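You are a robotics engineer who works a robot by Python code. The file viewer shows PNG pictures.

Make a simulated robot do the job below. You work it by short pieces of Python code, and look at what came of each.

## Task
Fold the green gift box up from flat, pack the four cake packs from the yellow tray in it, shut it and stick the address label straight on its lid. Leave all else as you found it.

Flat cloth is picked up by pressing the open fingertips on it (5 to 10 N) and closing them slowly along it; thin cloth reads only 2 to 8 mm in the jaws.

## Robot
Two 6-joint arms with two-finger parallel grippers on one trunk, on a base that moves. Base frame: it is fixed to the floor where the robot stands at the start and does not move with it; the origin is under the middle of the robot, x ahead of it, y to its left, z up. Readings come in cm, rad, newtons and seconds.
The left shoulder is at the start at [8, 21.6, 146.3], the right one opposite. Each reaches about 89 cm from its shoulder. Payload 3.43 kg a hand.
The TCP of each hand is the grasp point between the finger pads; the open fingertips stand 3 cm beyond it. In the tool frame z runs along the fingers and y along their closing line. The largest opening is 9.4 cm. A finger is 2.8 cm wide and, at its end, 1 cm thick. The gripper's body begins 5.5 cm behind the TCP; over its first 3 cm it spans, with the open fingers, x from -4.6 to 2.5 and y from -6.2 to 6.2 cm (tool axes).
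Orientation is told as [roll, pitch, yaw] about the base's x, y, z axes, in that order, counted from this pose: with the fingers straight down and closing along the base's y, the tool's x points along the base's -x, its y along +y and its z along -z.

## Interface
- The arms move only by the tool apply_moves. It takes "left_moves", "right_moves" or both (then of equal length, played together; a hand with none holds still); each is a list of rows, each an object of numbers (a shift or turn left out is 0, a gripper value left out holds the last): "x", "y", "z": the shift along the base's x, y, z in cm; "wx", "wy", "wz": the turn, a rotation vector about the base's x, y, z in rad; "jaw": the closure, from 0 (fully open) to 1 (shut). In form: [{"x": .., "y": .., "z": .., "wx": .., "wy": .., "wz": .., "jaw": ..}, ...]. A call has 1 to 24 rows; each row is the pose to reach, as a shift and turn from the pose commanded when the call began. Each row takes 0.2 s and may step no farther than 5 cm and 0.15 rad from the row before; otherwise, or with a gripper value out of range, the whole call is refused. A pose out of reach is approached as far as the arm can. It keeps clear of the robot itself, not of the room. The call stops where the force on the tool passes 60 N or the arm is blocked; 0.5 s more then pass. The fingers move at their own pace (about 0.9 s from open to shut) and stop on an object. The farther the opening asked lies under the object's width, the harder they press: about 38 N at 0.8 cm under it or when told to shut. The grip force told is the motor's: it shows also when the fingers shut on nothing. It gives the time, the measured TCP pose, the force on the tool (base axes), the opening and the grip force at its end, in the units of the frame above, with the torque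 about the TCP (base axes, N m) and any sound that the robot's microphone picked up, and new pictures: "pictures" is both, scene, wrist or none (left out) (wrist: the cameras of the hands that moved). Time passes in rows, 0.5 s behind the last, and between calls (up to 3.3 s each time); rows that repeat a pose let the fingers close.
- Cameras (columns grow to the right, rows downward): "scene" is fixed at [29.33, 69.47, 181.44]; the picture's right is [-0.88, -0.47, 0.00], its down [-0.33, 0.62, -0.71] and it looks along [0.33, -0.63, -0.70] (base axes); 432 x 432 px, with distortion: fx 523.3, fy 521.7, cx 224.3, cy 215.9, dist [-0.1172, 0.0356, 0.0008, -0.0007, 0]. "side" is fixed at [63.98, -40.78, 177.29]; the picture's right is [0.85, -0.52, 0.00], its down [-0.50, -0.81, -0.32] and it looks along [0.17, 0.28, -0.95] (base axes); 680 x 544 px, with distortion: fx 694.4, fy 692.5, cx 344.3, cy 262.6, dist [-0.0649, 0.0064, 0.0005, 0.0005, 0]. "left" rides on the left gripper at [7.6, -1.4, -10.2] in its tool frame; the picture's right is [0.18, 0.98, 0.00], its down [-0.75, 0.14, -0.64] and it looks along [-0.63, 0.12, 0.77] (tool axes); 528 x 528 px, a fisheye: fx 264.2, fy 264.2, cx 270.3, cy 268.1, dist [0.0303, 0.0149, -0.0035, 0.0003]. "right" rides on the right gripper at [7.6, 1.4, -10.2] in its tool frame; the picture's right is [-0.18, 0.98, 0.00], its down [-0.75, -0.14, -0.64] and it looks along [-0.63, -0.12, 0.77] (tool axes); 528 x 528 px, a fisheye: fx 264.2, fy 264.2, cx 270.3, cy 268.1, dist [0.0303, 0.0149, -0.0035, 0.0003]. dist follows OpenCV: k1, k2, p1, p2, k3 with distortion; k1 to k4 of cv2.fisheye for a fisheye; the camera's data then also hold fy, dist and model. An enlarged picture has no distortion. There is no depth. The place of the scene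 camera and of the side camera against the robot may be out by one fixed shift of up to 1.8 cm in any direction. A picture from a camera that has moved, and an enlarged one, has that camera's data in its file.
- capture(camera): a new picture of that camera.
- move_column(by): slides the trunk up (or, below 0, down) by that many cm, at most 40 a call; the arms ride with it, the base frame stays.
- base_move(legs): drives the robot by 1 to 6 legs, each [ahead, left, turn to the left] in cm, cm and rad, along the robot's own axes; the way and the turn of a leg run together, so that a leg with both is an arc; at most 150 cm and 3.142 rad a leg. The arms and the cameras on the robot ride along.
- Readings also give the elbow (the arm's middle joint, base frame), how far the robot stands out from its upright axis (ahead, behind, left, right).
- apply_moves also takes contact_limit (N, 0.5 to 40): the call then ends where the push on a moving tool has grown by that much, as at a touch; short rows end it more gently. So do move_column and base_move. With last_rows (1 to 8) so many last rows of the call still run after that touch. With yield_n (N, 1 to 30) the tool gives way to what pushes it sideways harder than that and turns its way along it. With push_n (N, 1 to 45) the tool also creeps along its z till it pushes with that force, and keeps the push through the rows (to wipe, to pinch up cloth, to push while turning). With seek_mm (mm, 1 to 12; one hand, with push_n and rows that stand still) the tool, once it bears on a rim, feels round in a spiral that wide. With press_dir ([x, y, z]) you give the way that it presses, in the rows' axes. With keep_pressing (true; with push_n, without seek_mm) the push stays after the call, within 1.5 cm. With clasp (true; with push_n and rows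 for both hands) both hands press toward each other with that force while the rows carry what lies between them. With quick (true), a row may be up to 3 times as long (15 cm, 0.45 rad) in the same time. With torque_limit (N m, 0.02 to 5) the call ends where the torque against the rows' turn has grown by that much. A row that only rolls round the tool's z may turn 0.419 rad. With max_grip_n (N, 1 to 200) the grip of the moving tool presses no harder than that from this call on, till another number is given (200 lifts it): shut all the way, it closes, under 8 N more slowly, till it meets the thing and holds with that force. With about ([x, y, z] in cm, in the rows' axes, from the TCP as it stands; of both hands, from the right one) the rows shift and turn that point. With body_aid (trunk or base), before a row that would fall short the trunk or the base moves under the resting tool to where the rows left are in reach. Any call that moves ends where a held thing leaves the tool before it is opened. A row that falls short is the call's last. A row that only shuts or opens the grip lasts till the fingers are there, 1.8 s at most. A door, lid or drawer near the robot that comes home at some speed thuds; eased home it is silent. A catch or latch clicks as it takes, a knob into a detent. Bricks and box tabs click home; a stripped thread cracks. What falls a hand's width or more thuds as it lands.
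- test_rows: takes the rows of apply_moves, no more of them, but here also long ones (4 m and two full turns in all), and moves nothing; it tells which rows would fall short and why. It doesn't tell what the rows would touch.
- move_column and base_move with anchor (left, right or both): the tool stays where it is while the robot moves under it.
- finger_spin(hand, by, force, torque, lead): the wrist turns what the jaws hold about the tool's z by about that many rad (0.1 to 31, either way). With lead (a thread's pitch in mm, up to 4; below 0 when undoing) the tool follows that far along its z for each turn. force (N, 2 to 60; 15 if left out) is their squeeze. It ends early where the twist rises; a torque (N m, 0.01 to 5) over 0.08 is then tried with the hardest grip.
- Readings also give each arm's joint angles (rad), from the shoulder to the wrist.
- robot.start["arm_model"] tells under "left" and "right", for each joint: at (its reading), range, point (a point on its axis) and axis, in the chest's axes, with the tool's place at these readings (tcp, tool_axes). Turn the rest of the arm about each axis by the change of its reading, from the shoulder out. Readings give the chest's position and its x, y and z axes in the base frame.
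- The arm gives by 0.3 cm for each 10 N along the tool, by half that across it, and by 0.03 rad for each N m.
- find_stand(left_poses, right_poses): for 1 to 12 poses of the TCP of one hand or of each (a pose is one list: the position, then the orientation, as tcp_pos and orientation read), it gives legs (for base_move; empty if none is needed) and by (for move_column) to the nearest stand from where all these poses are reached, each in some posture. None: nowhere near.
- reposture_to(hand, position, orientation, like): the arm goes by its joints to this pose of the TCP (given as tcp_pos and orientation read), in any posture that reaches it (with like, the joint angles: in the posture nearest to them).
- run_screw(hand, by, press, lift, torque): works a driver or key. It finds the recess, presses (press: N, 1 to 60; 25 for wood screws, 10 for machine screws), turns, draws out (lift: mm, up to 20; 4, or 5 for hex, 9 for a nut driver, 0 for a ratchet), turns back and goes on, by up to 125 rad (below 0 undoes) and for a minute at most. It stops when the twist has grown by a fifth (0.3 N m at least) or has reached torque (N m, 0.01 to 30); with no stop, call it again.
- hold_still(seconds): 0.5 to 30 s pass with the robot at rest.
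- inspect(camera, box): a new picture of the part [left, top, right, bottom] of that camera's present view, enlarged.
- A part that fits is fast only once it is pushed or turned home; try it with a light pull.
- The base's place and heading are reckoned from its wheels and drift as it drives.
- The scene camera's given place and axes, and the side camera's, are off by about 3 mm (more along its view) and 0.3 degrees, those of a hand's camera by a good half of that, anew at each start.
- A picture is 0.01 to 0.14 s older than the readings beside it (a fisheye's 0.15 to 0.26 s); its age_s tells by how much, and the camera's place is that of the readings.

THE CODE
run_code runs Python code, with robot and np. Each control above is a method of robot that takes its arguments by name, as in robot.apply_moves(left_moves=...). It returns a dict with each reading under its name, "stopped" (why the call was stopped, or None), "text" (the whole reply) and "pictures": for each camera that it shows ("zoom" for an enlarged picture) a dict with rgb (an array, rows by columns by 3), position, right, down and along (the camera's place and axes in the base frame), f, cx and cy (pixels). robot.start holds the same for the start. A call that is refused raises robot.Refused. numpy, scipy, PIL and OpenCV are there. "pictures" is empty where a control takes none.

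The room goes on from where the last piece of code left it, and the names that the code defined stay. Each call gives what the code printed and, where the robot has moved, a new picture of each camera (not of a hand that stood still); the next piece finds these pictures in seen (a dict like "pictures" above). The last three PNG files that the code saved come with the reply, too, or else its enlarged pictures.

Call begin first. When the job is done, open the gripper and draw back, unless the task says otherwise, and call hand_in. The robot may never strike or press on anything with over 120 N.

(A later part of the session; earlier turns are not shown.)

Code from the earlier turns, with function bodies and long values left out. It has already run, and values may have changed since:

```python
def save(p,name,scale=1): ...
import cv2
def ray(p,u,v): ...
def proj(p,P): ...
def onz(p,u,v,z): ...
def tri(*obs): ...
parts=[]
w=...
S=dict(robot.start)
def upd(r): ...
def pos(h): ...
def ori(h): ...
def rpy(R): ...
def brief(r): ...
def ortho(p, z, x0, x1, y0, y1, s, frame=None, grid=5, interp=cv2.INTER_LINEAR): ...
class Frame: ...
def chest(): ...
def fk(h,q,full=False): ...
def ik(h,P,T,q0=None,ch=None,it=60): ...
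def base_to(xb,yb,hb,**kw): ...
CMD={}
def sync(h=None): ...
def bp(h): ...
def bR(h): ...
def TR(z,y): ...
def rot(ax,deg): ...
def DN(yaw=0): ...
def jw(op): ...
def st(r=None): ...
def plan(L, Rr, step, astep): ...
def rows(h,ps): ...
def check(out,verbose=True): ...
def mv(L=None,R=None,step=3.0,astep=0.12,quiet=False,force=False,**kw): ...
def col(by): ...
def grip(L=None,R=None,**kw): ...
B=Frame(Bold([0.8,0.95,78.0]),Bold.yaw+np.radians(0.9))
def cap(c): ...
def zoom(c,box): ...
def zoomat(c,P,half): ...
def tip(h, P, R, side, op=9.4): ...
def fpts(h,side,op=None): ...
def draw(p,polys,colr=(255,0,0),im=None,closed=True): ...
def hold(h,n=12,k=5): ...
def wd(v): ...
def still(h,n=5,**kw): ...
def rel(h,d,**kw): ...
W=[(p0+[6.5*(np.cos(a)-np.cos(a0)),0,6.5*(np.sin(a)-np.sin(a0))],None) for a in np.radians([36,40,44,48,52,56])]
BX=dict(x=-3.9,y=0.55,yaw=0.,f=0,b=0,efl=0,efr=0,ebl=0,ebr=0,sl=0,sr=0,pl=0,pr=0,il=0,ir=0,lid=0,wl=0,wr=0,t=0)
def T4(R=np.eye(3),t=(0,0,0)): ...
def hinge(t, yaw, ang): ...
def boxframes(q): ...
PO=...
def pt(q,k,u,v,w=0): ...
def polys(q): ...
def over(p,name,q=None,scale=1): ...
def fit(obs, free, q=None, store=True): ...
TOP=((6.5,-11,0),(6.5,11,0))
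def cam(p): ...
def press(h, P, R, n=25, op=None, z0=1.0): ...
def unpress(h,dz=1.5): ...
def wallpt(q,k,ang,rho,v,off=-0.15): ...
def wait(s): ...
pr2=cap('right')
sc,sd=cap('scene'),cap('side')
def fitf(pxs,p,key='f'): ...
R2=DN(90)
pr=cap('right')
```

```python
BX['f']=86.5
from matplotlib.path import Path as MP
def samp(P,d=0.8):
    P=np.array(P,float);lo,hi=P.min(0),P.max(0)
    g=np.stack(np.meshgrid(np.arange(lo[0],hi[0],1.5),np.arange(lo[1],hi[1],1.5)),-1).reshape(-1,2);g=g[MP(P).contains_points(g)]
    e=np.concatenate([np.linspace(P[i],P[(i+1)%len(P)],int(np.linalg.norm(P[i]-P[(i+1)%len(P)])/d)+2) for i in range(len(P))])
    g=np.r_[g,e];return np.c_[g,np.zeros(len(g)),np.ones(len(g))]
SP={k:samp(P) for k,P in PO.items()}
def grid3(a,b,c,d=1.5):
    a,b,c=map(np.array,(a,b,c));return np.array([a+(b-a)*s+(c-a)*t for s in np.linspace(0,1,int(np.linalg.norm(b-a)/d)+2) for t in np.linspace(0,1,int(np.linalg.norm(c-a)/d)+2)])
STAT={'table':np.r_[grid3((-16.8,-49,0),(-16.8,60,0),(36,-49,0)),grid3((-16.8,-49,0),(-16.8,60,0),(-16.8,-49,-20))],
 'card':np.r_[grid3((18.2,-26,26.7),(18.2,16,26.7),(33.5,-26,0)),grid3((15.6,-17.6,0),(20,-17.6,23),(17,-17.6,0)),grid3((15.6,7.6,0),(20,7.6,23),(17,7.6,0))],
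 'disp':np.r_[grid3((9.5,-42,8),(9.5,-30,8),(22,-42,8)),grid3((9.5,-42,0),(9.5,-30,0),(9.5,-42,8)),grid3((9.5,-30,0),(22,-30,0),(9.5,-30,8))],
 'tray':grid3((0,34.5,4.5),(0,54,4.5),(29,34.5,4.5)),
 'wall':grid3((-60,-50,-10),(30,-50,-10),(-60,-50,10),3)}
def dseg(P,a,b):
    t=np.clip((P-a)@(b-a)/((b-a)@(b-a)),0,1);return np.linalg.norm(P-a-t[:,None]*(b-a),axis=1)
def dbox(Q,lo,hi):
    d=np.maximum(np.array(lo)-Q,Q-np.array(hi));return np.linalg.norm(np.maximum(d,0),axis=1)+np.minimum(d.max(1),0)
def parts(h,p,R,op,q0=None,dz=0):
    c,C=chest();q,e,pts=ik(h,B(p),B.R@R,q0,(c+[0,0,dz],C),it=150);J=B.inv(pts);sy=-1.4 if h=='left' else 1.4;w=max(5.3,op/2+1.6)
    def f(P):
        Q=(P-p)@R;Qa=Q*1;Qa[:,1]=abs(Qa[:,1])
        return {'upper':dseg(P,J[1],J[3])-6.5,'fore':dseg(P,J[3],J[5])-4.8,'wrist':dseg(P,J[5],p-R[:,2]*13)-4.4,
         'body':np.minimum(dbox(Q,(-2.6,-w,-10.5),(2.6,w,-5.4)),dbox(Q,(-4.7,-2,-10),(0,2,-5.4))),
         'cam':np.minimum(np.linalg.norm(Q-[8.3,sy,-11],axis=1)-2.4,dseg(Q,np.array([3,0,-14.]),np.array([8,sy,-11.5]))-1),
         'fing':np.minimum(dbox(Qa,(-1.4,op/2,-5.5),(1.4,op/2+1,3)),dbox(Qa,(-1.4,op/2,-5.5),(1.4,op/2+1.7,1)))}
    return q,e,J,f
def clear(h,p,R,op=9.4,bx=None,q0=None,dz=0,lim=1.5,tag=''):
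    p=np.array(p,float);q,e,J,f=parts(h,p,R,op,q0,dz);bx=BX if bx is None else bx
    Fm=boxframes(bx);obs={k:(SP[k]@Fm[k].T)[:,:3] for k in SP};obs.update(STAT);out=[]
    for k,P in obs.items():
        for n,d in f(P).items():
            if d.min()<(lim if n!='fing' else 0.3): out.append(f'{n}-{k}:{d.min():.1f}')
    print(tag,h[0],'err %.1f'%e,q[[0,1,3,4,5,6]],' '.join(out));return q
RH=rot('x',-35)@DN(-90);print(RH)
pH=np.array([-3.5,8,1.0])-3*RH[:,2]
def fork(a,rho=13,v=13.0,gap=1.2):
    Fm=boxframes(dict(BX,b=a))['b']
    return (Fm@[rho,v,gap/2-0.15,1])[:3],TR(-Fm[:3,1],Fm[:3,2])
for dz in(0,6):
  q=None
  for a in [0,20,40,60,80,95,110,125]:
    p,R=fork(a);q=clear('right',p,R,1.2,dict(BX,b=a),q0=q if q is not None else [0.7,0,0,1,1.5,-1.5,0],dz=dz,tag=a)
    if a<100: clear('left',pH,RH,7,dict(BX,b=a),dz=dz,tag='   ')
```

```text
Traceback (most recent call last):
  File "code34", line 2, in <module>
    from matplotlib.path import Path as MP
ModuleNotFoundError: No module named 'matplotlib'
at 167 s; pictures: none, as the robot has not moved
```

```python
def samp(P,d=0.8):
    P=np.array(P,float);lo,hi=P.min(0),P.max(0)
    g=np.stack(np.meshgrid(np.arange(lo[0],hi[0],1.5),np.arange(lo[1],hi[1],1.5)),-1).reshape(-1,2)
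    g=g[[cv2.pointPolygonTest(P.astype(np.float32),(float(a),float(b)),False)>=0 for a,b in g]]
    e=np.concatenate([np.linspace(P[i],P[(i+1)%len(P)],int(np.linalg.norm(P[i]-P[(i+1)%len(P)])/d)+2) for i in range(len(P))])
    g=np.r_[g,e];return np.c_[g,np.zeros(len(g)),np.ones(len(g))]
SP={k:samp(P) for k,P in PO.items()}
def grid3(a,b,c,d=1.5):
    a,b,c=map(np.array,(a,b,c));return np.array([a+(b-a)*s+(c-a)*t for s in np.linspace(0,1,int(np.linalg.norm(b-a)/d)+2) for t in np.linspace(0,1,int(np.linalg.norm(c-a)/d)+2)])
STAT={'table':np.r_[grid3((-16.8,-49,0),(-16.8,60,0),(36,-49,0)),grid3((-16.8,-49,0),(-16.8,60,0),(-16.8,-49,-20))],
 'card':np.r_[grid3((18.2,-26,26.7),(18.2,16,26.7),(33.5,-26,0)),grid3((15.6,-17.6,0),(20,-17.6,23),(17,-17.6,0)),grid3((15.6,7.6,0),(20,7.6,23),(17,7.6,0))],
 'disp':np.r_[grid3((9.5,-42,8),(9.5,-30,8),(22,-42,8)),grid3((9.5,-42,0),(9.5,-30,0),(9.5,-42,8)),grid3((9.5,-30,0),(22,-30,0),(9.5,-30,8))],
 'tray':grid3((0,34.5,4.5),(0,54,4.5),(29,34.5,4.5)),
 'wall':grid3((-60,-50,-10),(30,-50,-10),(-60,-50,10),3)}
def dseg(P,a,b):
    t=np.clip((P-a)@(b-a)/((b-a)@(b-a)),0,1);return np.linalg.norm(P-a-t[:,None]*(b-a),axis=1)
def dbox(Q,lo,hi):
    d=np.maximum(np.array(lo)-Q,Q-np.array(hi));return np.linalg.norm(np.maximum(d,0),axis=1)+np.minimum(d.max(1),0)
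def parts(h,p,R,op,q0=None,dz=0):
    c,C=chest();q,e,pts=ik(h,B(p),B.R@R,q0,(c+[0,0,dz],C),it=150);J=B.inv(pts);sy=-1.4 if h=='left' else 1.4;w=max(5.3,op/2+1.6)
    def f(P):
        Q=(P-p)@R;Qa=Q*1;Qa[:,1]=abs(Qa[:,1])
        return {'upper':dseg(P,J[1],J[3])-6.5,'fore':dseg(P,J[3],J[5])-4.8,'wrist':dseg(P,J[5],p-R[:,2]*13)-4.4,
         'body':np.minimum(dbox(Q,(-2.6,-w,-10.5),(2.6,w,-5.4)),dbox(Q,(-4.7,-2,-10),(0,2,-5.4))),
         'cam':np.minimum(np.linalg.norm(Q-[8.3,sy,-11],axis=1)-2.4,dseg(Q,np.array([3,0,-14.]),np.array([8,sy,-11.5]))-1),
         'fing':np.minimum(dbox(Qa,(-1.4,op/2,-5.5),(1.4,op/2+1,3)),dbox(Qa,(-1.4,op/2,-5.5),(1.4,op/2+1.7,1)))}
    return q,e,J,f
def clear(h,p,R,op=9.4,bx=None,q0=None,dz=0,lim=1.5,tag=''):
    p=np.array(p,float);q,e,J,f=parts(h,p,R,op,q0,dz);bx=BX if bx is None else bx
    Fm=boxframes(bx);obs={k:(SP[k]@Fm[k].T)[:,:3] for k in SP};obs.update(STAT);out=[]
    for k,P in obs.items():
        for n,d in f(P).items():
            if d.min()<(lim if n!='fing' else 0.3): out.append(f'{n}-{k}:{d.min():.1f}')
    print(tag,h[0],'err %.1f'%e,q[[0,1,3,4,5,6]],' '.join(out));return q
RH=rot('x',-35)@DN(-90);print(RH)
pH=np.array([-3.5,8,1.0])-3*RH[:,2]
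def fork(a,rho=13,v=13.0,gap=1.2):
    Fm=boxframes(dict(BX,b=a))['b']
    return (Fm@[rho,v,gap/2-0.15,1])[:3],TR(-Fm[:3,1],Fm[:3,2])
for dz in(0,6):
  q=None
  for a in [0,20,40,60,80,95,110,125]:
    p,R=fork(a);q=clear('right',p,R,1.2,dict(BX,b=a),q0=q if q is not None else [0.7,0,0,1,1.5,-1.5,0],dz=dz,tag=a)
    if a<100: clear('left',pH,RH,7,dict(BX,b=a),dz=dz,tag='   ')
```

```text
[[-0.    1.    0.  ]
 [ 0.82  0.   -0.57]
 [-0.57 -0.   -0.82]]
0 r err 9.1 [ 0.76 -0.05  1.23  1.23 -2.01 -0.51] fing-lid:0.2 fing-wr:0.2
    l err 0.0 [-0.2   0.22  1.53  0.6  -1.6  -1.29] fing-table:0.2
20 r err 10.0 [ 0.75 -0.09  1.42  1.36 -2.01  0.03] fing-lid:0.1 fing-wr:0.1
    l err 0.0 [-0.2   0.22  1.53  0.6  -1.6  -1.29] fing-table:0.2
40 r err 8.8 [ 0.69 -0.07  1.53  1.48 -2.01  0.55] fing-lid:0.1 fing-wr:0.1
    l err 0.0 [-0.2   0.22  1.53  0.6  -1.6  -1.29] fing-table:0.2
60 r err 6.3 [ 0.62 -0.01  1.55  1.55 -2.01  1.01] fing-lid:0.1 fing-wr:0.1
    l err 0.0 [-0.2   0.22  1.53  0.6  -1.6  -1.29] fing-table:0.2
80 r err 3.9 [ 0.55  0.08  1.48  1.57 -2.01  1.4 ] fing-lid:0.1 fing-wr:0.2
    l err 0.0 [-0.2   0.22  1.53  0.6  -1.6  -1.29] fing-table:0.2
95 r err 2.3 [ 0.51  0.17  1.38  1.56 -2.01  1.63] fing-lid:0.1 fing-wr:0.1
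    l err 0.0 [-0.2   0.22  1.53  0.6  -1.6  -1.29] body-lid:1.5 fore-wl:1.1 body-wl:1.2 fing-table:0.2
110 r err 0.9 [ 0.47  0.26  1.22  1.53 -2.01  1.83] fing-lid:0.1 fing-wr:0.1
125 r err 0.0 [ 0.44  0.37  1.02  1.48 -2.    1.98] fing-lid:0.1 fing-wr:0.1
0 r err 4.9 [ 0.75  0.07  0.85  1.07 -2.01 -0.8 ] fing-lid:0.2 fing-wr:0.2
    l err 0.0 [-0.2   0.22  1.34  0.6  -1.45 -1.4 ] fing-table:0.2
20 r err 7.4 [ 0.74 -0.01  1.12  1.2  -2.01 -0.23] fing-lid:0.1 fing-wr:0.1
    l err 0.0 [-0.2   0.22  1.34  0.6  -1.45 -1.4 ] fing-table:0.2
40 r err 7.4 [ 0.69 -0.02  1.27  1.33 -2.01  0.3 ] fing-lid:0.1 fing-wr:0.1
    l err 0.0 [-0.2   0.22  1.34  0.6  -1.45 -1.4 ] fing-table:0.2
60 r err 5.6 [ 0.62  0.03  1.31  1.41 -2.01  0.77] fing-lid:0.1 fing-wr:0.1
    l err 0.0 [-0.2   0.22  1.34  0.6  -1.45 -1.4 ] fing-table:0.2
80 r err 3.4 [ 0.55  0.12  1.24  1.45 -2.01  1.16] fing-lid:0.1 fing-wr:0.2
    l err 0.0 [-0.2   0.22  1.34  0.6  -1.45 -1.4 ] fing-table:0.2
95 r err 1.7 [ 0.51  0.21  1.12  1.45 -2.01  1.4 ] fing-lid:0.1 fing-wr:0.1
    l err 0.0 [-0.2   0.22  1.34  0.6  -1.45 -1.4 ] body-lid:1.5 fore-wl:1.3 body-wl:1.2 fing-table:0.2
110 r err 0.1 [ 0.47  0.33  0.93  1.42 -2.01  1.58] fing-lid:0.1 fing-wr:0.1
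125 r err 0.0 [ 0.44  0.5   0.59  1.36 -1.95  1.66] fing-lid:0.1 fing-wr:0.1
at 167 s; pictures: none, as the robot has not moved
```

```python
def fork(a,s=1,be=0,rho=13,v=13.0,gap=1.2,q=None):
    # s=+1: from the right side (b-frame +y), s=-1 from the left
    Fm=boxframes(dict(BX if q is None else q,b=a))['b'];be=np.radians(be)
    z=-s*Fm[:3,1]*np.cos(be)-Fm[:3,0]*np.sin(be)
    return (Fm@[rho,s*v,gap/2-0.15,1])[:3],TR(z,s*Fm[:3,2])
q=None
for a,be in [(0,25),(20,25),(40,25),(60,25),(80,25),(95,20),(110,10),(125,0)]:
    p,R=fork(a,1,be,rho=14,v=14);q=clear('right',p,R,1.2,dict(BX,b=a),q0=q if q is not None else [0.7,0,0,1,1.5,-1.5,0],dz=4,tag=a)
q=None
RHr=rot('x',45)@DN(90);pHr=np.array([-3.5,-8,1.0])-3*RHr[:,2]
for a in [0,20,40,60,80,95,110,125]:
    p,R=fork(a,-1,0);q=clear('left',p,R,1.2,dict(BX,b=a),q0=q if q is not None else [0.1,0,0,1,1.5,-1.5,0],dz=4,tag=a)
    if a<100: clear('right',pHr,RHr,7,dict(BX,b=a),dz=4,tag='   ')
```

```text
0 r err 1.4 [ 1.01 -0.18  1.21  1.25 -2.01 -0.62] fing-lid:0.2 body-wr:1.5 fing-wr:0.2
20 r err 0.8 [ 0.95 -0.27  1.56  1.25 -2.01 -0.07] fing-lid:0.2 body-wr:1.5 fing-wr:0.1
40 r err 0.0 [ 0.82 -0.26  1.77  1.24 -2.01  0.45] fing-lid:0.2 body-wr:1.5 fing-wr:0.1
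60 r err 0.5 [ 0.68 -0.15  1.83  1.21 -2.01  0.95] fing-lid:0.2 body-wr:1.5 fing-wr:0.2
80 r err 2.1 [ 0.55  0.03  1.73  1.18 -2.01  1.36] fing-lid:0.2 body-wr:1.5 fing-wr:0.2
95 r err 3.1 [ 0.49  0.18  1.5   1.23 -2.01  1.58] fing-lid:0.2 fing-wr:0.2
110 r err 2.1 [ 0.47  0.32  1.16  1.33 -2.01  1.72] fing-lid:0.2 fing-wr:0.1
125 r err 0.0 [ 0.46  0.46  0.76  1.41 -1.99  1.8 ] fing-wr:0.2
0 l err 0.0 [ 0.18 -0.18  1.2   1.47 -1.73 -0.55] fing-lid:0.2 fing-wl:0.2
    r err 0.0 [ 0.26  0.26  1.26  0.76 -1.74 -1.8 ] fing-table:0.2
20 l err 0.0 [ 0.17 -0.23  1.41  1.5  -1.73 -0.04] fing-lid:0.1 fing-wl:0.1
    r err 0.0 [ 0.26  0.26  1.26  0.76 -1.74 -1.8 ] fing-table:0.2
40 l err 0.0 [ 0.15 -0.21  1.53  1.53 -1.73  0.45] fing-lid:0.1 fing-wl:0.1
    r err 0.0 [ 0.26  0.26  1.26  0.76 -1.74 -1.8 ] fing-table:0.2
60 l err 0.0 [ 0.13 -0.14  1.56  1.55 -1.71  0.89] fing-lid:0.1 fing-wl:0.1
    r err 0.0 [ 0.26  0.26  1.26  0.76 -1.74 -1.8 ] fore-wr:1.0 fing-table:0.2
80 l err 0.0 [ 0.12 -0.04  1.5   1.56 -1.69  1.29] fing-lid:0.2 fing-wl:0.2
    r err 0.0 [ 0.26  0.26  1.26  0.76 -1.74 -1.8 ] fore-wr:0.9 fing-table:0.2
95 l err 0.0 [ 0.1   0.06  1.39  1.56 -1.68  1.54] fing-lid:0.2 fing-wl:0.1
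    r err 0.0 [ 0.26  0.26  1.26  0.76 -1.74 -1.8 ] fing-table:0.2
110 l err 0.0 [ 0.09  0.16  1.23  1.55 -1.67  1.74] fing-lid:0.1 fing-wl:0.1
125 l err 0.0 [ 0.09  0.28  1.01  1.54 -1.66  1.91] fing-lid:0.1 fing-wl:0.1
at 167 s; pictures: none, as the robot has not moved
```

```python
unpress('left',3)
mv(R=[([3.5,-6,12],DN(90))],quiet=True,force=True)
r=upd(robot.move_column(by=4,anchor='both'));sync();print(r['stopped'],B.inv(S['chest position']))
RHr=rot('x',48)@DN(90)
mv(R=[([-3.5,-12,12],rot('x',20)@DN(90),6.5),(np.array([-3.5,-7.5,3])-3*RHr[:,2],RHr)],quiet=True)
press('right',[-3.5,-7.5],RHr,22,z0=1.8)
p,R=fork(0,-1,0,v=24,gap=0.3)
mv(L=[([-8,18,10],DN(-60),5),([-14,26,12],rot('x',-35)@DN(-15)),(p+[0,0,9],rot('x',-75)@DN(0)),(p,R),(None,None),(None,None)])
over(cap('left'),'a.png',scale=1.7)
```

```text
None [-53.99   9.06  52.39]
IK fail right 0 9 [ 1.86 -7.58 11.76] 1.28 [-0.08  0.43  0.    1.62  0.1  -2.01 -1.46]
Traceback (most recent call last):
  File "code37", line 5, in <module>
    mv(R=[([-3.5,-12,12],rot('x',20)@DN(90),6.5),(np.array([-3.5,-7.5,3])-3*RHr[:,2],RHr)],quiet=True)
    ~~^^^^^^^^^^^^^^^^^^^^^^^^^^^^^^^^^^^^^^^^^^^^^^^^^^^^^^^^^^^^^^^^^^^^^^^^^^^^^^^^^^^^^^^^^^^^^^^^
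  File "code12", line 60, in mv
    if not force and not check(out): raise RuntimeError('IK')
                                     ^^^^^^^^^^^^^^^^^^^^^^^^
RuntimeError: IK
at 170 s; pictures: scene, right, left, side
```

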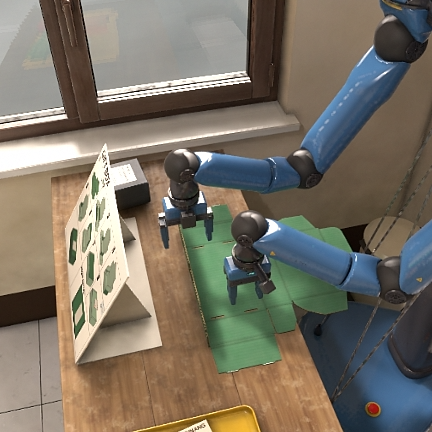

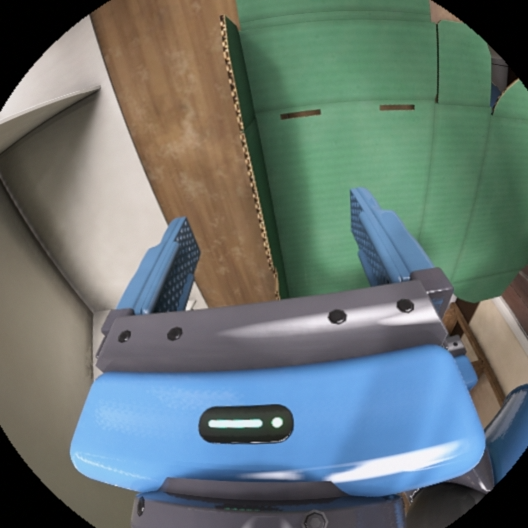

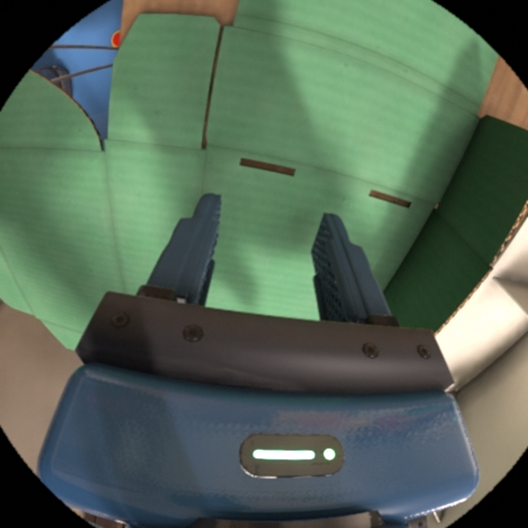

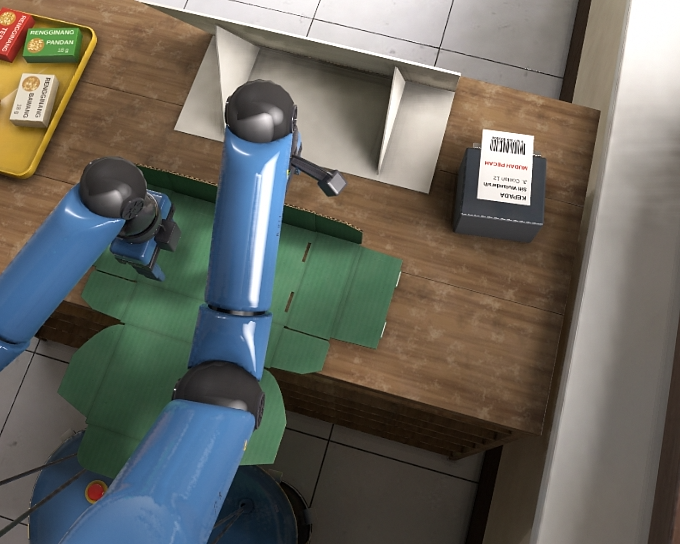

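```python
print(r['text'][-500:]);st()
col(5);st()
mv(R=[([0,-10,13.5],rot('x',20)@DN(90),6.5),([-3.5,-12,11],rot('x',35)@DN(90)),(np.array([-3.5,-7.5,3])-3*RHr[:,2],RHr)],quiet=True)
press('right',[-3.5,-7.5],RHr,22,z0=1.8)
```

```text
.2, -0.2]
right_moment: [0.0, 0.02, 0.0]
right_opening: 9.4
right_grip_force: 0.1
right_joint angles: [-0.138, 0.48, 0.0, 1.531, 0.003, -2.014, -1.44]
right_elbow: [57.68, -24.05, 99.96]
right hand out of reach, approached as far as the arm can: row 1
trunk travel left (down, up): [-63.6, 20.4]
robot x, y, heading: [24.01, -29.0, 0.74]
stands out: [64.0, 38.2, 35.7, 36.4]
chest position: [24.3, -29.07, 130.39]
chest axes: [[0.7347, 0.6783, -0.0004], [-0.6783, 0.7347, 0.0], [0.0003, 0.0002, 1.0]]
 l p=[-6.81  9.17  5.21] z=[ 0. -0. -1.] y=[1.   0.02 0.  ] F=[ 0.76  0.52 -0.1 ] M=[ 0.05  0.01 -0.02] op=5.47 g=0.0
 r p=[ 3.64 -6.1  11.68] z=[-0.01  0.   -1.  ] y=[-1.    0.01  0.01] F=[ 0.15 -0.42 -0.2 ] M=[0.01 0.01 0.  ] op=9.4 g=0.1
None [24.26, -28.96, 135.48]
 l p=[-6.88  9.14 10.18] z=[-0.  0. -1.] y=[ 1.    0.02 -0.  ] F=[ 0.15 -0.28  0.7 ] M=[-0.01  0.06 -0.01] op=5.47 g=0.0
 r p=[ 3.61 -6.11 16.54] z=[-0.  0. -1.] y=[-1.    0.01  0.  ] F=[0.56 0.16 0.7 ] M=[-0.01 -0.02 -0.01] op=9.4 g=0.0
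press right [-3.55 -9.87  3.35] [-0.36  0.2  20.  ] None
at 177 s; pictures: scene, right, left, side
```

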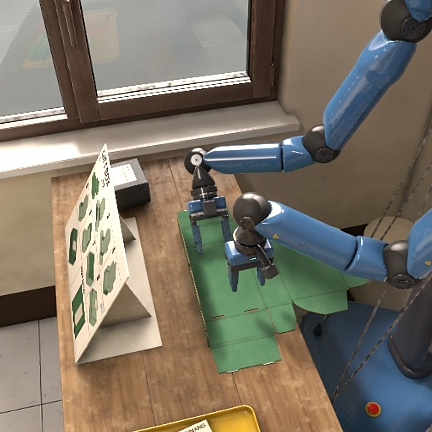

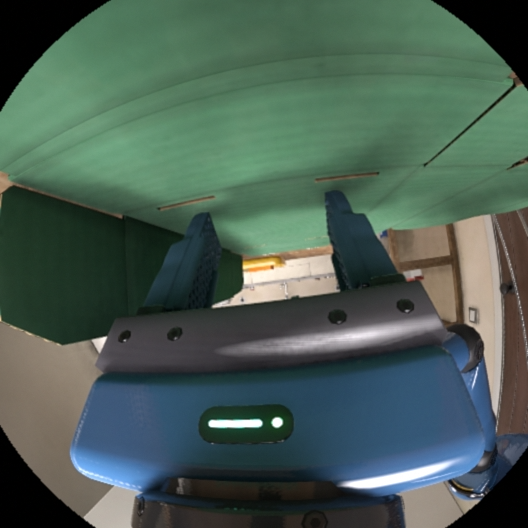

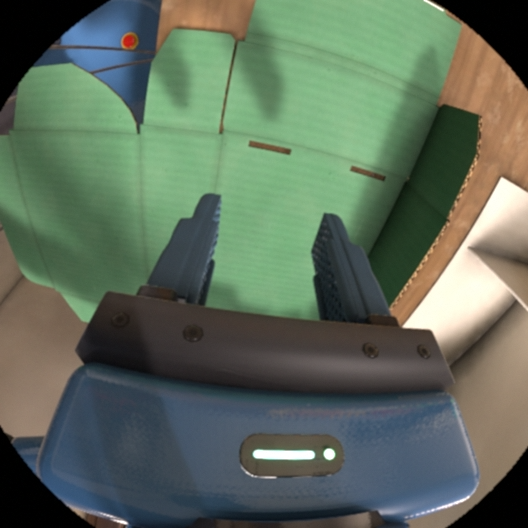

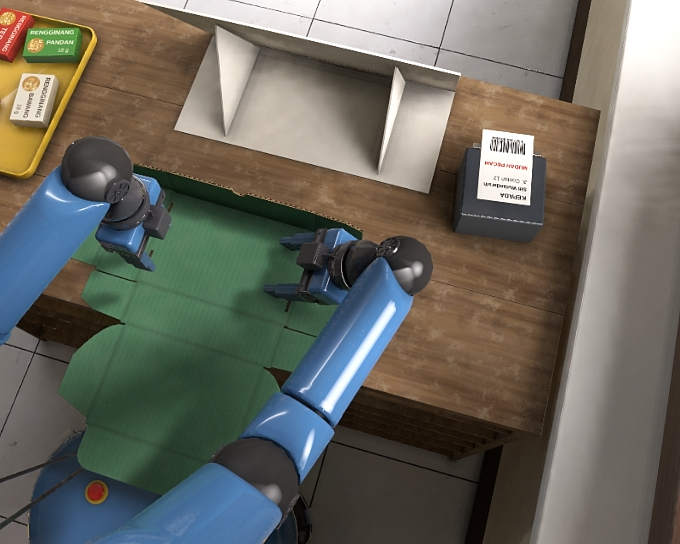

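```python
p,R=fork(0,-1,0,v=24,gap=0.3)
mv(L=[([-8,18,11],DN(-60),5),([-14,26,12],rot('x',-35)@DN(-15)),(p+[0,0,9],rot('x',-75)@DN(0)),(p+[0,0,4],R),(p,R),(None,None),(None,None),(None,None)])
over(cap('left'),'a.png',scale=1.7)
```

```text
IK fail left 17 29 [-19.67  25.35  10.37] 0.33 [ 0.44 -0.18  0.    1.87  1.   -2.01 -0.24]
Traceback (most recent call last):
  File "code39", line 2, in <module>
    mv(L=[([-8,18,11],DN(-60),5),([-14,26,12],rot('x',-35)@DN(-15)),(p+[0,0,9],rot('x',-75)@DN(0)),(p+[0,0,4],R),(p,R),(None,None),(None,None),(None,None)])
    ~~^^^^^^^^^^^^^^^^^^^^^^^^^^^^^^^^^^^^^^^^^^^^^^^^^^^^^^^^^^^^^^^^^^^^^^^^^^^^^^^^^^^^^^^^^^^^^^^^^^^^^^^^^^^^^^^^^^^^^^^^^^^^^^^^^^^^^^^^^^^^^^^^^^^^^^
  File "code12", line 60, in mv
    if not force and not check(out): raise RuntimeError('IK')
                                     ^^^^^^^^^^^^^^^^^^^^^^^^
RuntimeError: IK
at 177 s; pictures: none, as the robot has not moved
```

```python
def fkb(h,q):
    c,C=chest();p,t=fk(h,q);return B.inv(C@p+c),B.R.T@C@t
def jpath(h,goals,n=8,op=None):
    q=ik(h,B(CMD[h][0]),B.R@CMD[h][1])[0];W=[]
    for g in goals:
        q1,e,_=ik(h,B(g[0]),B.R@g[1],q if len(g)<3 else g[2],it=200)
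        if e>0.2: raise RuntimeError(f'goal unreachable {g[0]} {e} {q1}')
        for s in np.linspace(0,1,n+1)[1:-1]:
            W.append((*fkb(h,q+(q1-q)*s),op))
        W.append((np.array(g[0],float),g[1],op));q=q1
    return W
def audit(h,W,op=9.4,bx=None,lim=1.0,ign=()):
    q=None;bx=BX if bx is None else bx;Fm=boxframes(bx);obs={k:(SP[k]@Fm[k].T)[:,:3] for k in SP};obs.update(STAT);worst={}
    for i,(p,R,o) in enumerate(plan(*((W,None) if h=='left' else (None,W)),2.0,0.15)[h]):
        if o is not None:op=o
        q,e,J,f=parts(h,p,R,op,q)
        if e>0.3: worst['IK']=(round(e,1),i)
        for k,P in obs.items():
            for n,d in f(P).items():
                m=round(float(d.min()),1)
                if m<(lim if n!='fing' else 0.3) and m<worst.get(n+'-'+k,(99,))[0]: worst[n+'-'+k]=(m,i)
    print('audit',h,worst);return worst
W=jpath('left',[([-8,20,11],DN(-40)),(p+[0,2,7],R),(p,R)],op=5)
w=audit('left',W,5)
if not w:
    mv(L=W+[(None,None)]*3)
    over(cap('left'),'a.png',scale=1.7)
```

```text
Traceback (most recent call last):
  File "code40", line 23, in <module>
    W=jpath('left',[([-8,20,11],DN(-40)),(p+[0,2,7],R),(p,R)],op=5)
  File "code40", line 7, in jpath
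    if e>0.2: raise RuntimeError(f'goal unreachable {g[0]} {e} {q1}')
              ^^^^^^^^^^^^^^^^^^^^^^^^^^^^^^^^^^^^^^^^^^^^^^^^^^^^^^^
RuntimeError: goal unreachable [-23.93  26.87   7.15] 7.044389994303332 [ 0.67 -0.12  0.    1.36  1.31 -2.01 -0.42]
at 177 s; pictures: none, as the robot has not moved
```

```python
p,R=fork(0,-1,16,v=21,rho=14.5,gap=0.3)
W=jpath('left',[([-8,18,11],DN(-40)),(p+[0,0,6],R),(p,R)],op=5)
w=audit('left',W,5)
if not w:
    mv(L=W+[(None,None)]*3)
    over(cap('left'),'a.png',scale=1.7)
```

```text
audit left {'fing-table': (-0.2, 15)}
at 177 s; pictures: none, as the robot has not moved
```

```python
W=jpath('left',[([-8,18,12.5],DN(-40)),([-13,20,12],rot('x',-45)@DN(-10)),(p+[0,0,7],R),(p,R)],op=5)
w=audit('left',W,5)
if not w:
    mv(L=W+[(None,None)]*3)
    over(cap('left'),'a.png',scale=1.7)
```

```text
Traceback (most recent call last):
  File "code42", line 1, in <module>
    W=jpath('left',[([-8,18,12.5],DN(-40)),([-13,20,12],rot('x',-45)@DN(-10)),(p+[0,0,7],R),(p,R)],op=5)
  File "code40", line 7, in jpath
    if e>0.2: raise RuntimeError(f'goal unreachable {g[0]} {e} {q1}')
              ^^^^^^^^^^^^^^^^^^^^^^^^^^^^^^^^^^^^^^^^^^^^^^^^^^^^^^^
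RuntimeError: goal unreachable [-8, 18, 12.5] 0.6743876168190781 [-0.31  0.17  0.    1.85  0.   -2.01 -0.38]
at 177 s; pictures: none, as the robot has not moved
```

```python
W=jpath('left',[([-8,18,12.5],rot('y',-15)@DN(-40)),([-13,20,12],rot('x',-50)@rot('y',-20)@DN(-10)),(p+[0,0,7],R),(p,R)],op=5)
w=audit('left',W,5)
if not w:
    mv(L=W+[(None,None)]*3)
    over(cap('left'),'a.png',scale=1.7)
```

```text
audit left {}
t=183.9 stop=None
  !! left hand out of reach, approached as far as the arm can: row 6 (row 6: the arm would meet the robot's body; short by 0.8 cm and 0.052 rad)
 l p=[-21.98  21.58   6.98] z=[ 0.21 -0.94 -0.26] y=[-0.    0.27 -0.96] F=[-0.44  0.41 -0.2 ] M=[0.01 0.   0.  ] op=4.98 g=0.0
 r p=[-3.57 -9.84  3.35] z=[ 0.01  0.75 -0.66] y=[-1.    0.   -0.01] F=[-0.19 -0.64 22.3 ] M=[0.3  0.43 0.02] op=6.53 g=0.0
at 184 s; pictures: scene, left, side, a.png
```

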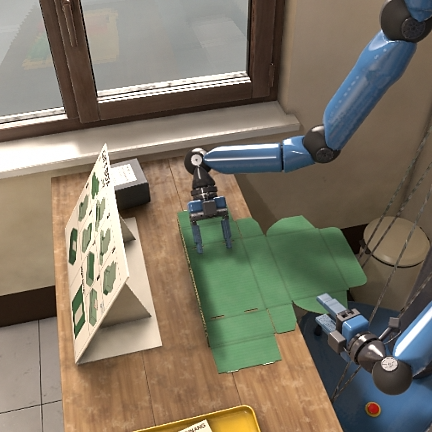

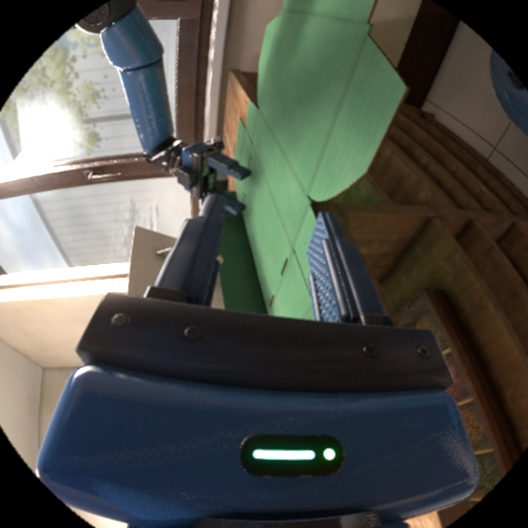

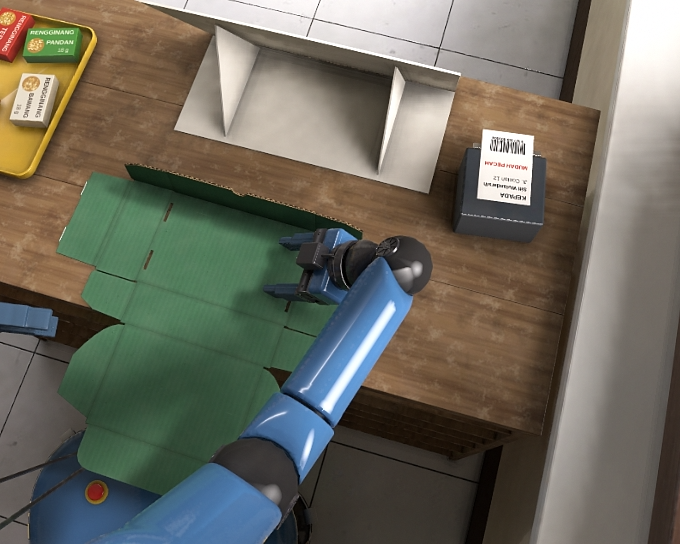

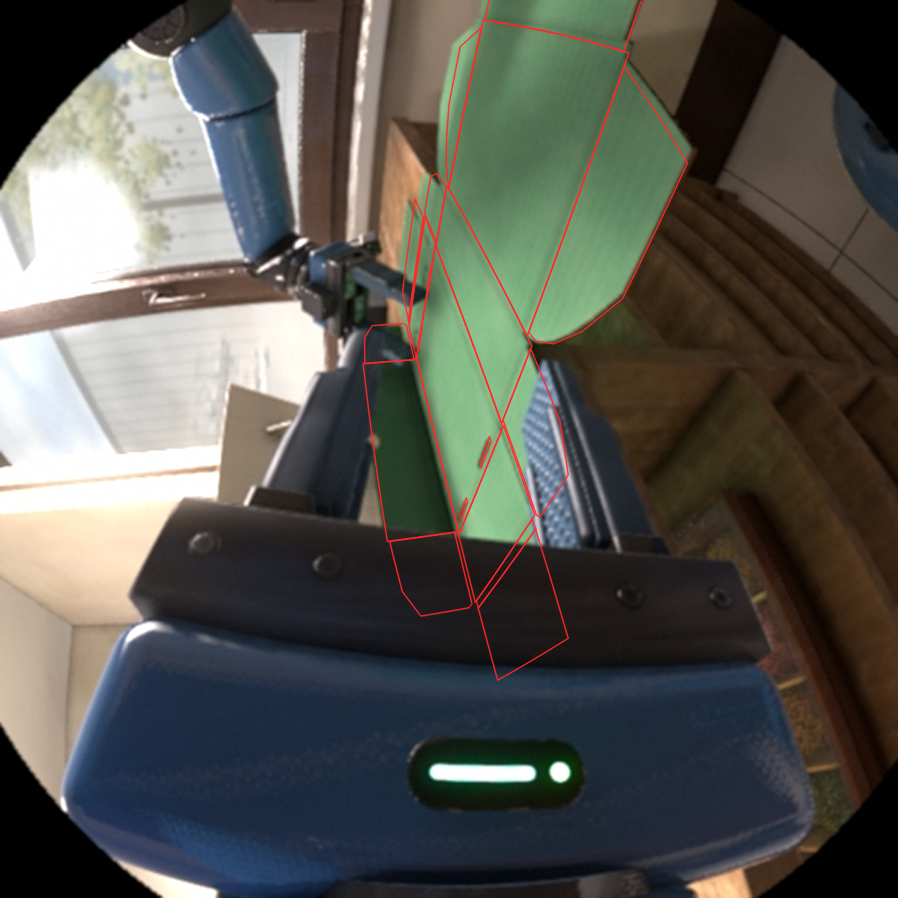

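```python
print(S['left_joint angles'],B.inv(S['left_elbow']))
def test(L=None,R=None,n=260):
    a={}
    if L is not None:a['left_moves']=rows('left',[(np.array(w[0],float),w[1],None) for w in L])
    if R is not None:a['right_moves']=rows('right',[(np.array(w[0],float),w[1],None) for w in R])
    t=robot.test_rows(**a)['text'];print(t[:n]);return t
for be,rho,v in [(8,13,20),(5,13,19.5),(10,12.5,20),(0,13,19)]:
    p,R=fork(0,-1,be,v=v,rho=rho,gap=0.3);p2,R2=fork(0,-1,0,v=13,rho=13)
    clear('left',p,R,5)
    test(L=[(p+[0,0,3],R),(p,R),(p2,R2)]+[fork(a,-1,0) for a in(10,20,30,45,60,75,90)])
```

```text
[0.494, -0.333, 0.0, 1.716, 1.257, -1.772, -0.311] [-53.06  26.71  21.84]
 l err 0.0 [ 0.51 -0.16  1.13  1.35 -1.88 -0.63] 
every row is in reach
 l err 0.0 [ 0.47 -0.14  1.11  1.34 -1.89 -0.63] 
every row is in reach
 l err 0.0 [ 0.51 -0.16  1.14  1.37 -1.85 -0.63] 
every row is in reach
 l err 0.0 [ 0.42 -0.1   1.07  1.32 -1.92 -0.64] 
every row is in reach
at 184 s; pictures: scene, side
```

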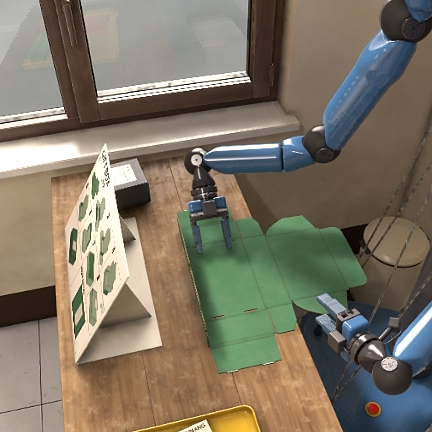

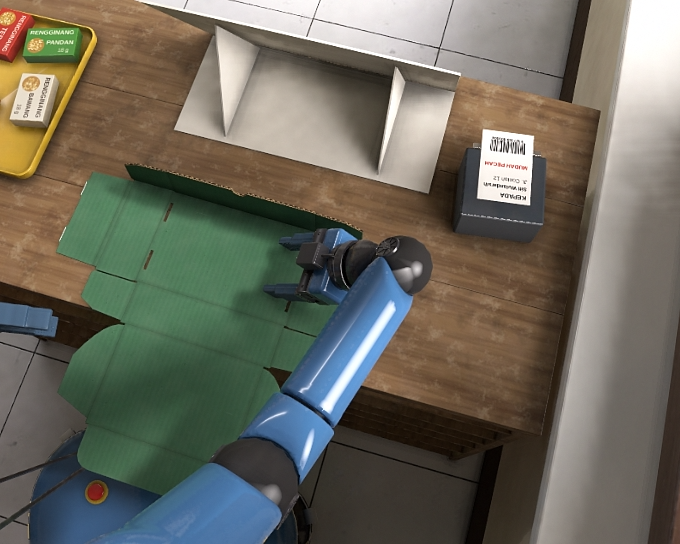

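```python
p,R=fork(0,-1,4,v=20.3,rho=13,gap=0.3);p2,R2=fork(0,-1,0,v=12.6,rho=13,gap=0.3)
W=[(p+[0.5,0,4.5],R),(p,R),(p2,R2)]
w=audit('left',W,5)
if not w:
    mv(L=W+[(None,None)]*3,step=1.5)
    over(cap('left'),'a.png',scale=1.7)
```

```text
audit left {}
t=187.2 stop=None
 l p=[-24.28  13.34   0.04] z=[-0.02 -1.    0.  ] y=[ 0. -0. -1.] F=[ 0.61  0.94 -0.3 ] M=[ 0.05 -0.01 -0.02] op=4.98 g=0.1
 r p=[-3.57 -9.82  3.34] z=[ 0.01  0.75 -0.66] y=[-1.    0.   -0.01] F=[ 0.48  0.37 21.9 ] M=[ 0.29  0.43 -0.01] op=6.53 g=0.2
at 187 s; pictures: scene, left, side, a.png
```

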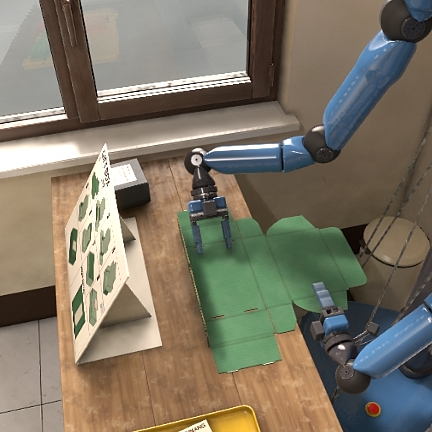

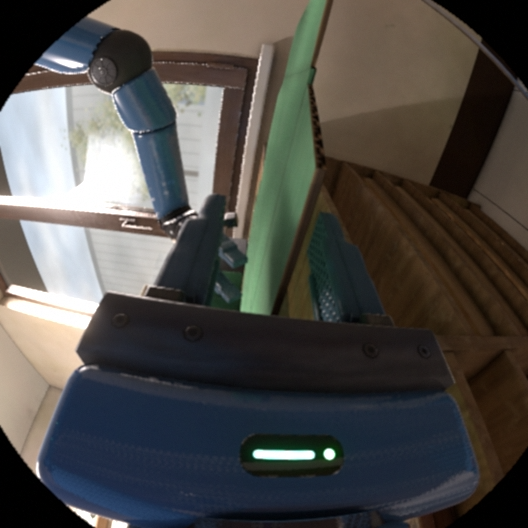

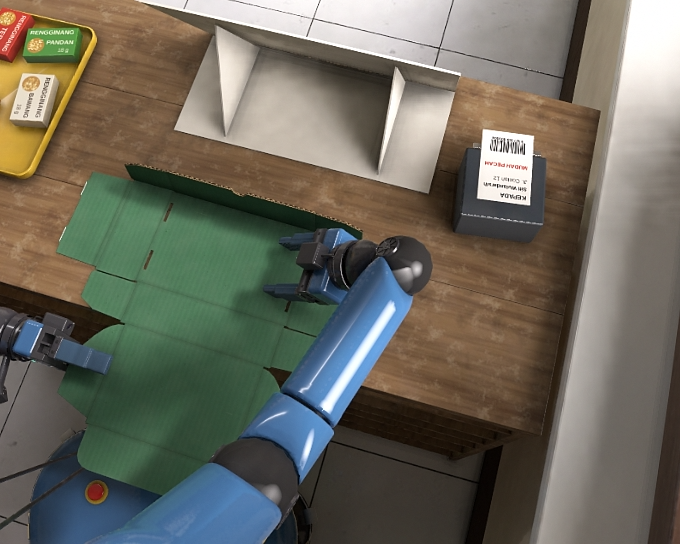

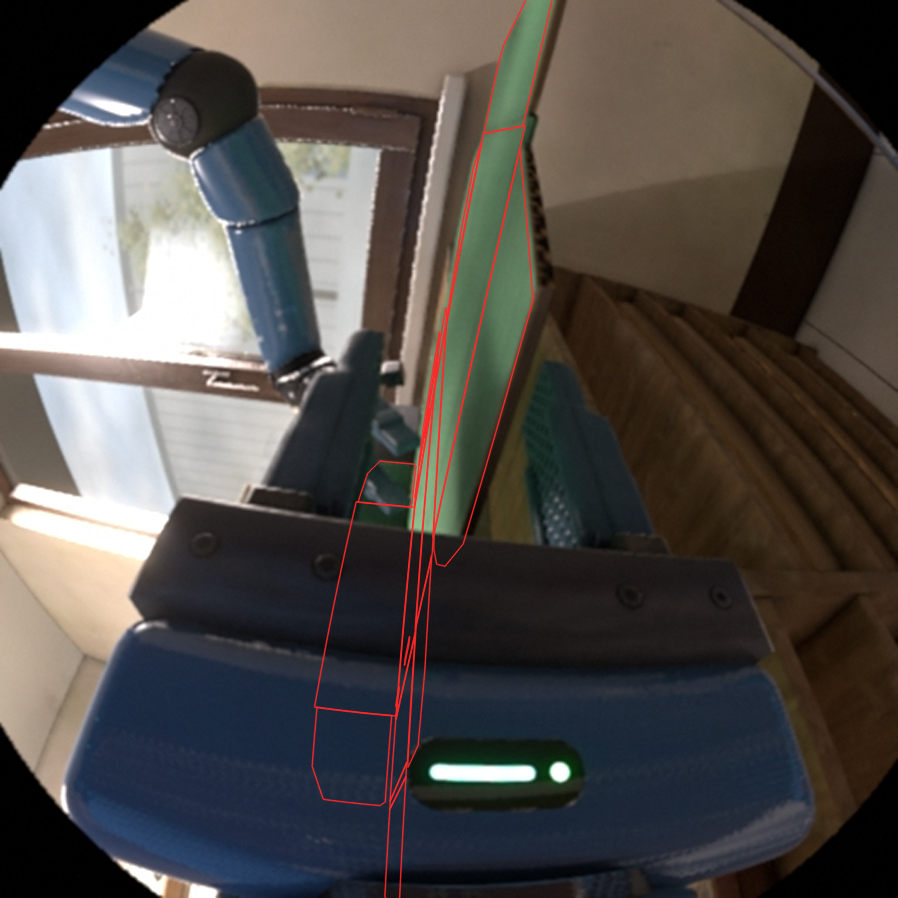

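```python
mv(L=[(None,None,1.2)]*5,quiet=True)
mv(L=[fork(a,-1,0,v=12.6) for a in range(0,41,5)]+[(None,None)]*3,step=1.5)
over(zoomat('scene',[-12,0,6],100),'a.png',dict(BX,b=40),scale=1.7)
F=np.linalg.norm(S['left_contact_force'])
if F<8:
    mv(L=[fork(a,-1,0,v=12.6) for a in range(45,91,5)]+[(None,None)]*3,step=1.5)
    over(zoomat('scene',[-12,0,10],100),'b.png',dict(BX,b=90),scale=1.7)
```

```text
t=191.5 stop=None
 l p=[-20.87  13.46   8.87] z=[-0.03 -1.   -0.  ] y=[-0.64  0.02 -0.77] F=[-1.48 -0.25 -2.3 ] M=[-0.03  0.03  0.  ] op=1.21 g=1.7
 r p=[-3.66 -9.8   3.25] z=[ 0.01  0.75 -0.66] y=[-1.    0.   -0.01] F=[-0.21 -0.08 23.2 ] M=[ 0.28  0.47 -0.01] op=6.53 g=0.1
t=194.2 stop=None
 l p=[-10.75  13.22  13.26] z=[-0.03 -1.    0.  ] y=[-1.    0.03 -0.  ] F=[-1.53  1.73 -1.2 ] M=[ 0.06  0.02 -0.04] op=1.19 g=0.8
 r p=[-3.67 -9.79  3.25] z=[ 0.01  0.75 -0.66] y=[-1.    0.   -0.01] F=[-0.13 -0.57 22.4 ] M=[ 0.3   0.45 -0.02] op=6.53 g=0.0
at 194 s; pictures: scene, left, side, a.png, b.png
```

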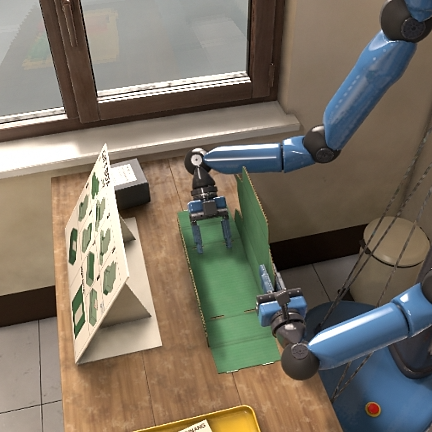

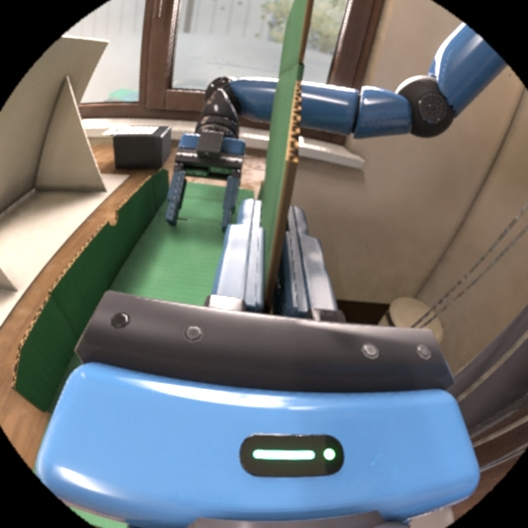

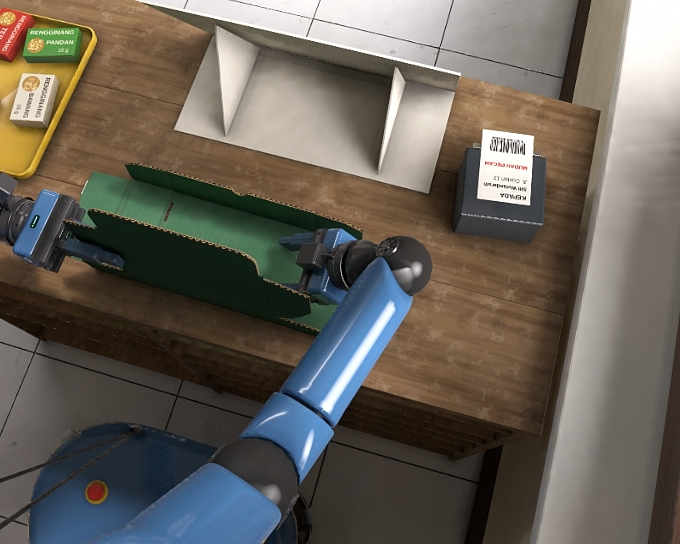

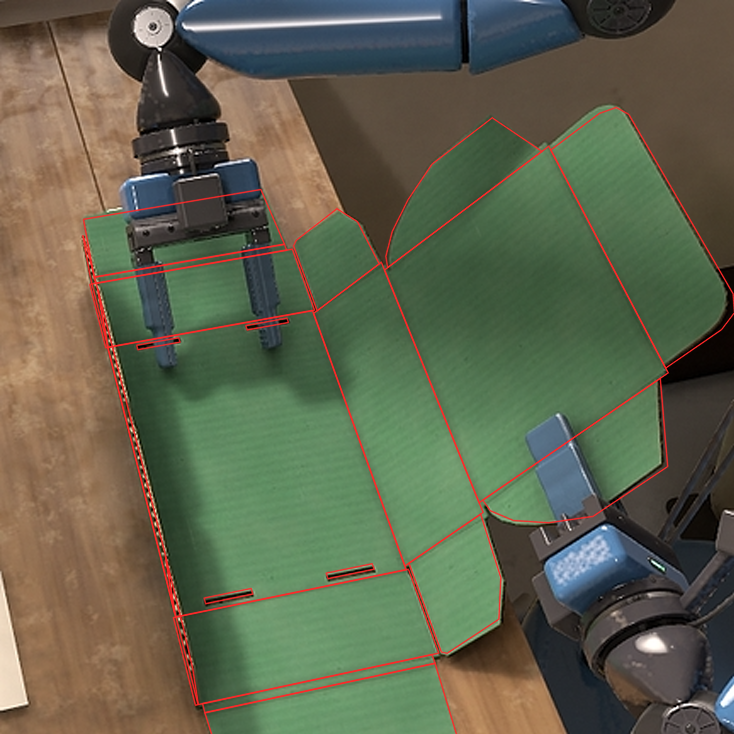

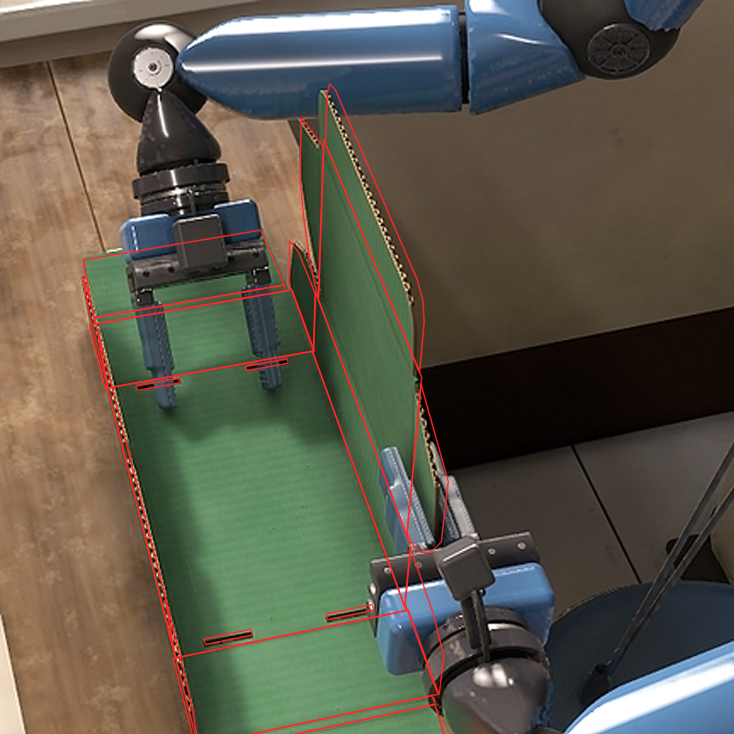

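```python
mv(L=[fork(a,-1,0,v=12.6) for a in range(85,61,-5)]+[(None,None)]*2,step=1.5)
unpress('right',1.5)
RH2=rot('x',25)@DN(90)
W=[(np.array([-3.5,-21.5,2.5])-3*RH2[:,2],RH2,8.5)]
audit('right',W,8.5,dict(BX,b=65))
mv(R=W,quiet=True)
press('right',[-3.5,-21.5],RH2,26,z0=1.4)
for a in (90,110,125): clear('right',bp('right'),bR('right'),8.5,dict(BX,b=a),tag=a)
over(zoomat('scene',[-8,0,10],110),'b.png',dict(BX,b=65),scale=1.7)
```

```text
t=195.8 stop=None
 l p=[-16.38  13.19  12.18] z=[-0.02 -1.    0.  ] y=[-0.9   0.02 -0.43] F=[-1.35  0.17  0.2 ] M=[-0.04 -0.01 -0.01] op=1.18 g=0.2
 r p=[-3.66 -9.8   3.25] z=[ 0.01  0.75 -0.66] y=[-1.    0.   -0.01] F=[ 0.7   0.16 22.6 ] M=[0.29 0.44 0.01] op=6.53 g=0.1
audit right {}
press right [ -3.52 -22.69   3.55] [-3.24  2.1  26.3 ] None
90 r err 0.0 [ 0.4   0.33  1.29  0.4  -1.78 -1.94] fing-ir:0.2
110 r err 0.0 [ 0.4   0.33  1.29  0.4  -1.78 -1.94] fing-ir:0.2
125 r err 0.0 [ 0.4   0.33  1.29  0.4  -1.78 -1.94] fing-ir:0.2
at 201 s; pictures: scene, right, left, side, b.png
```

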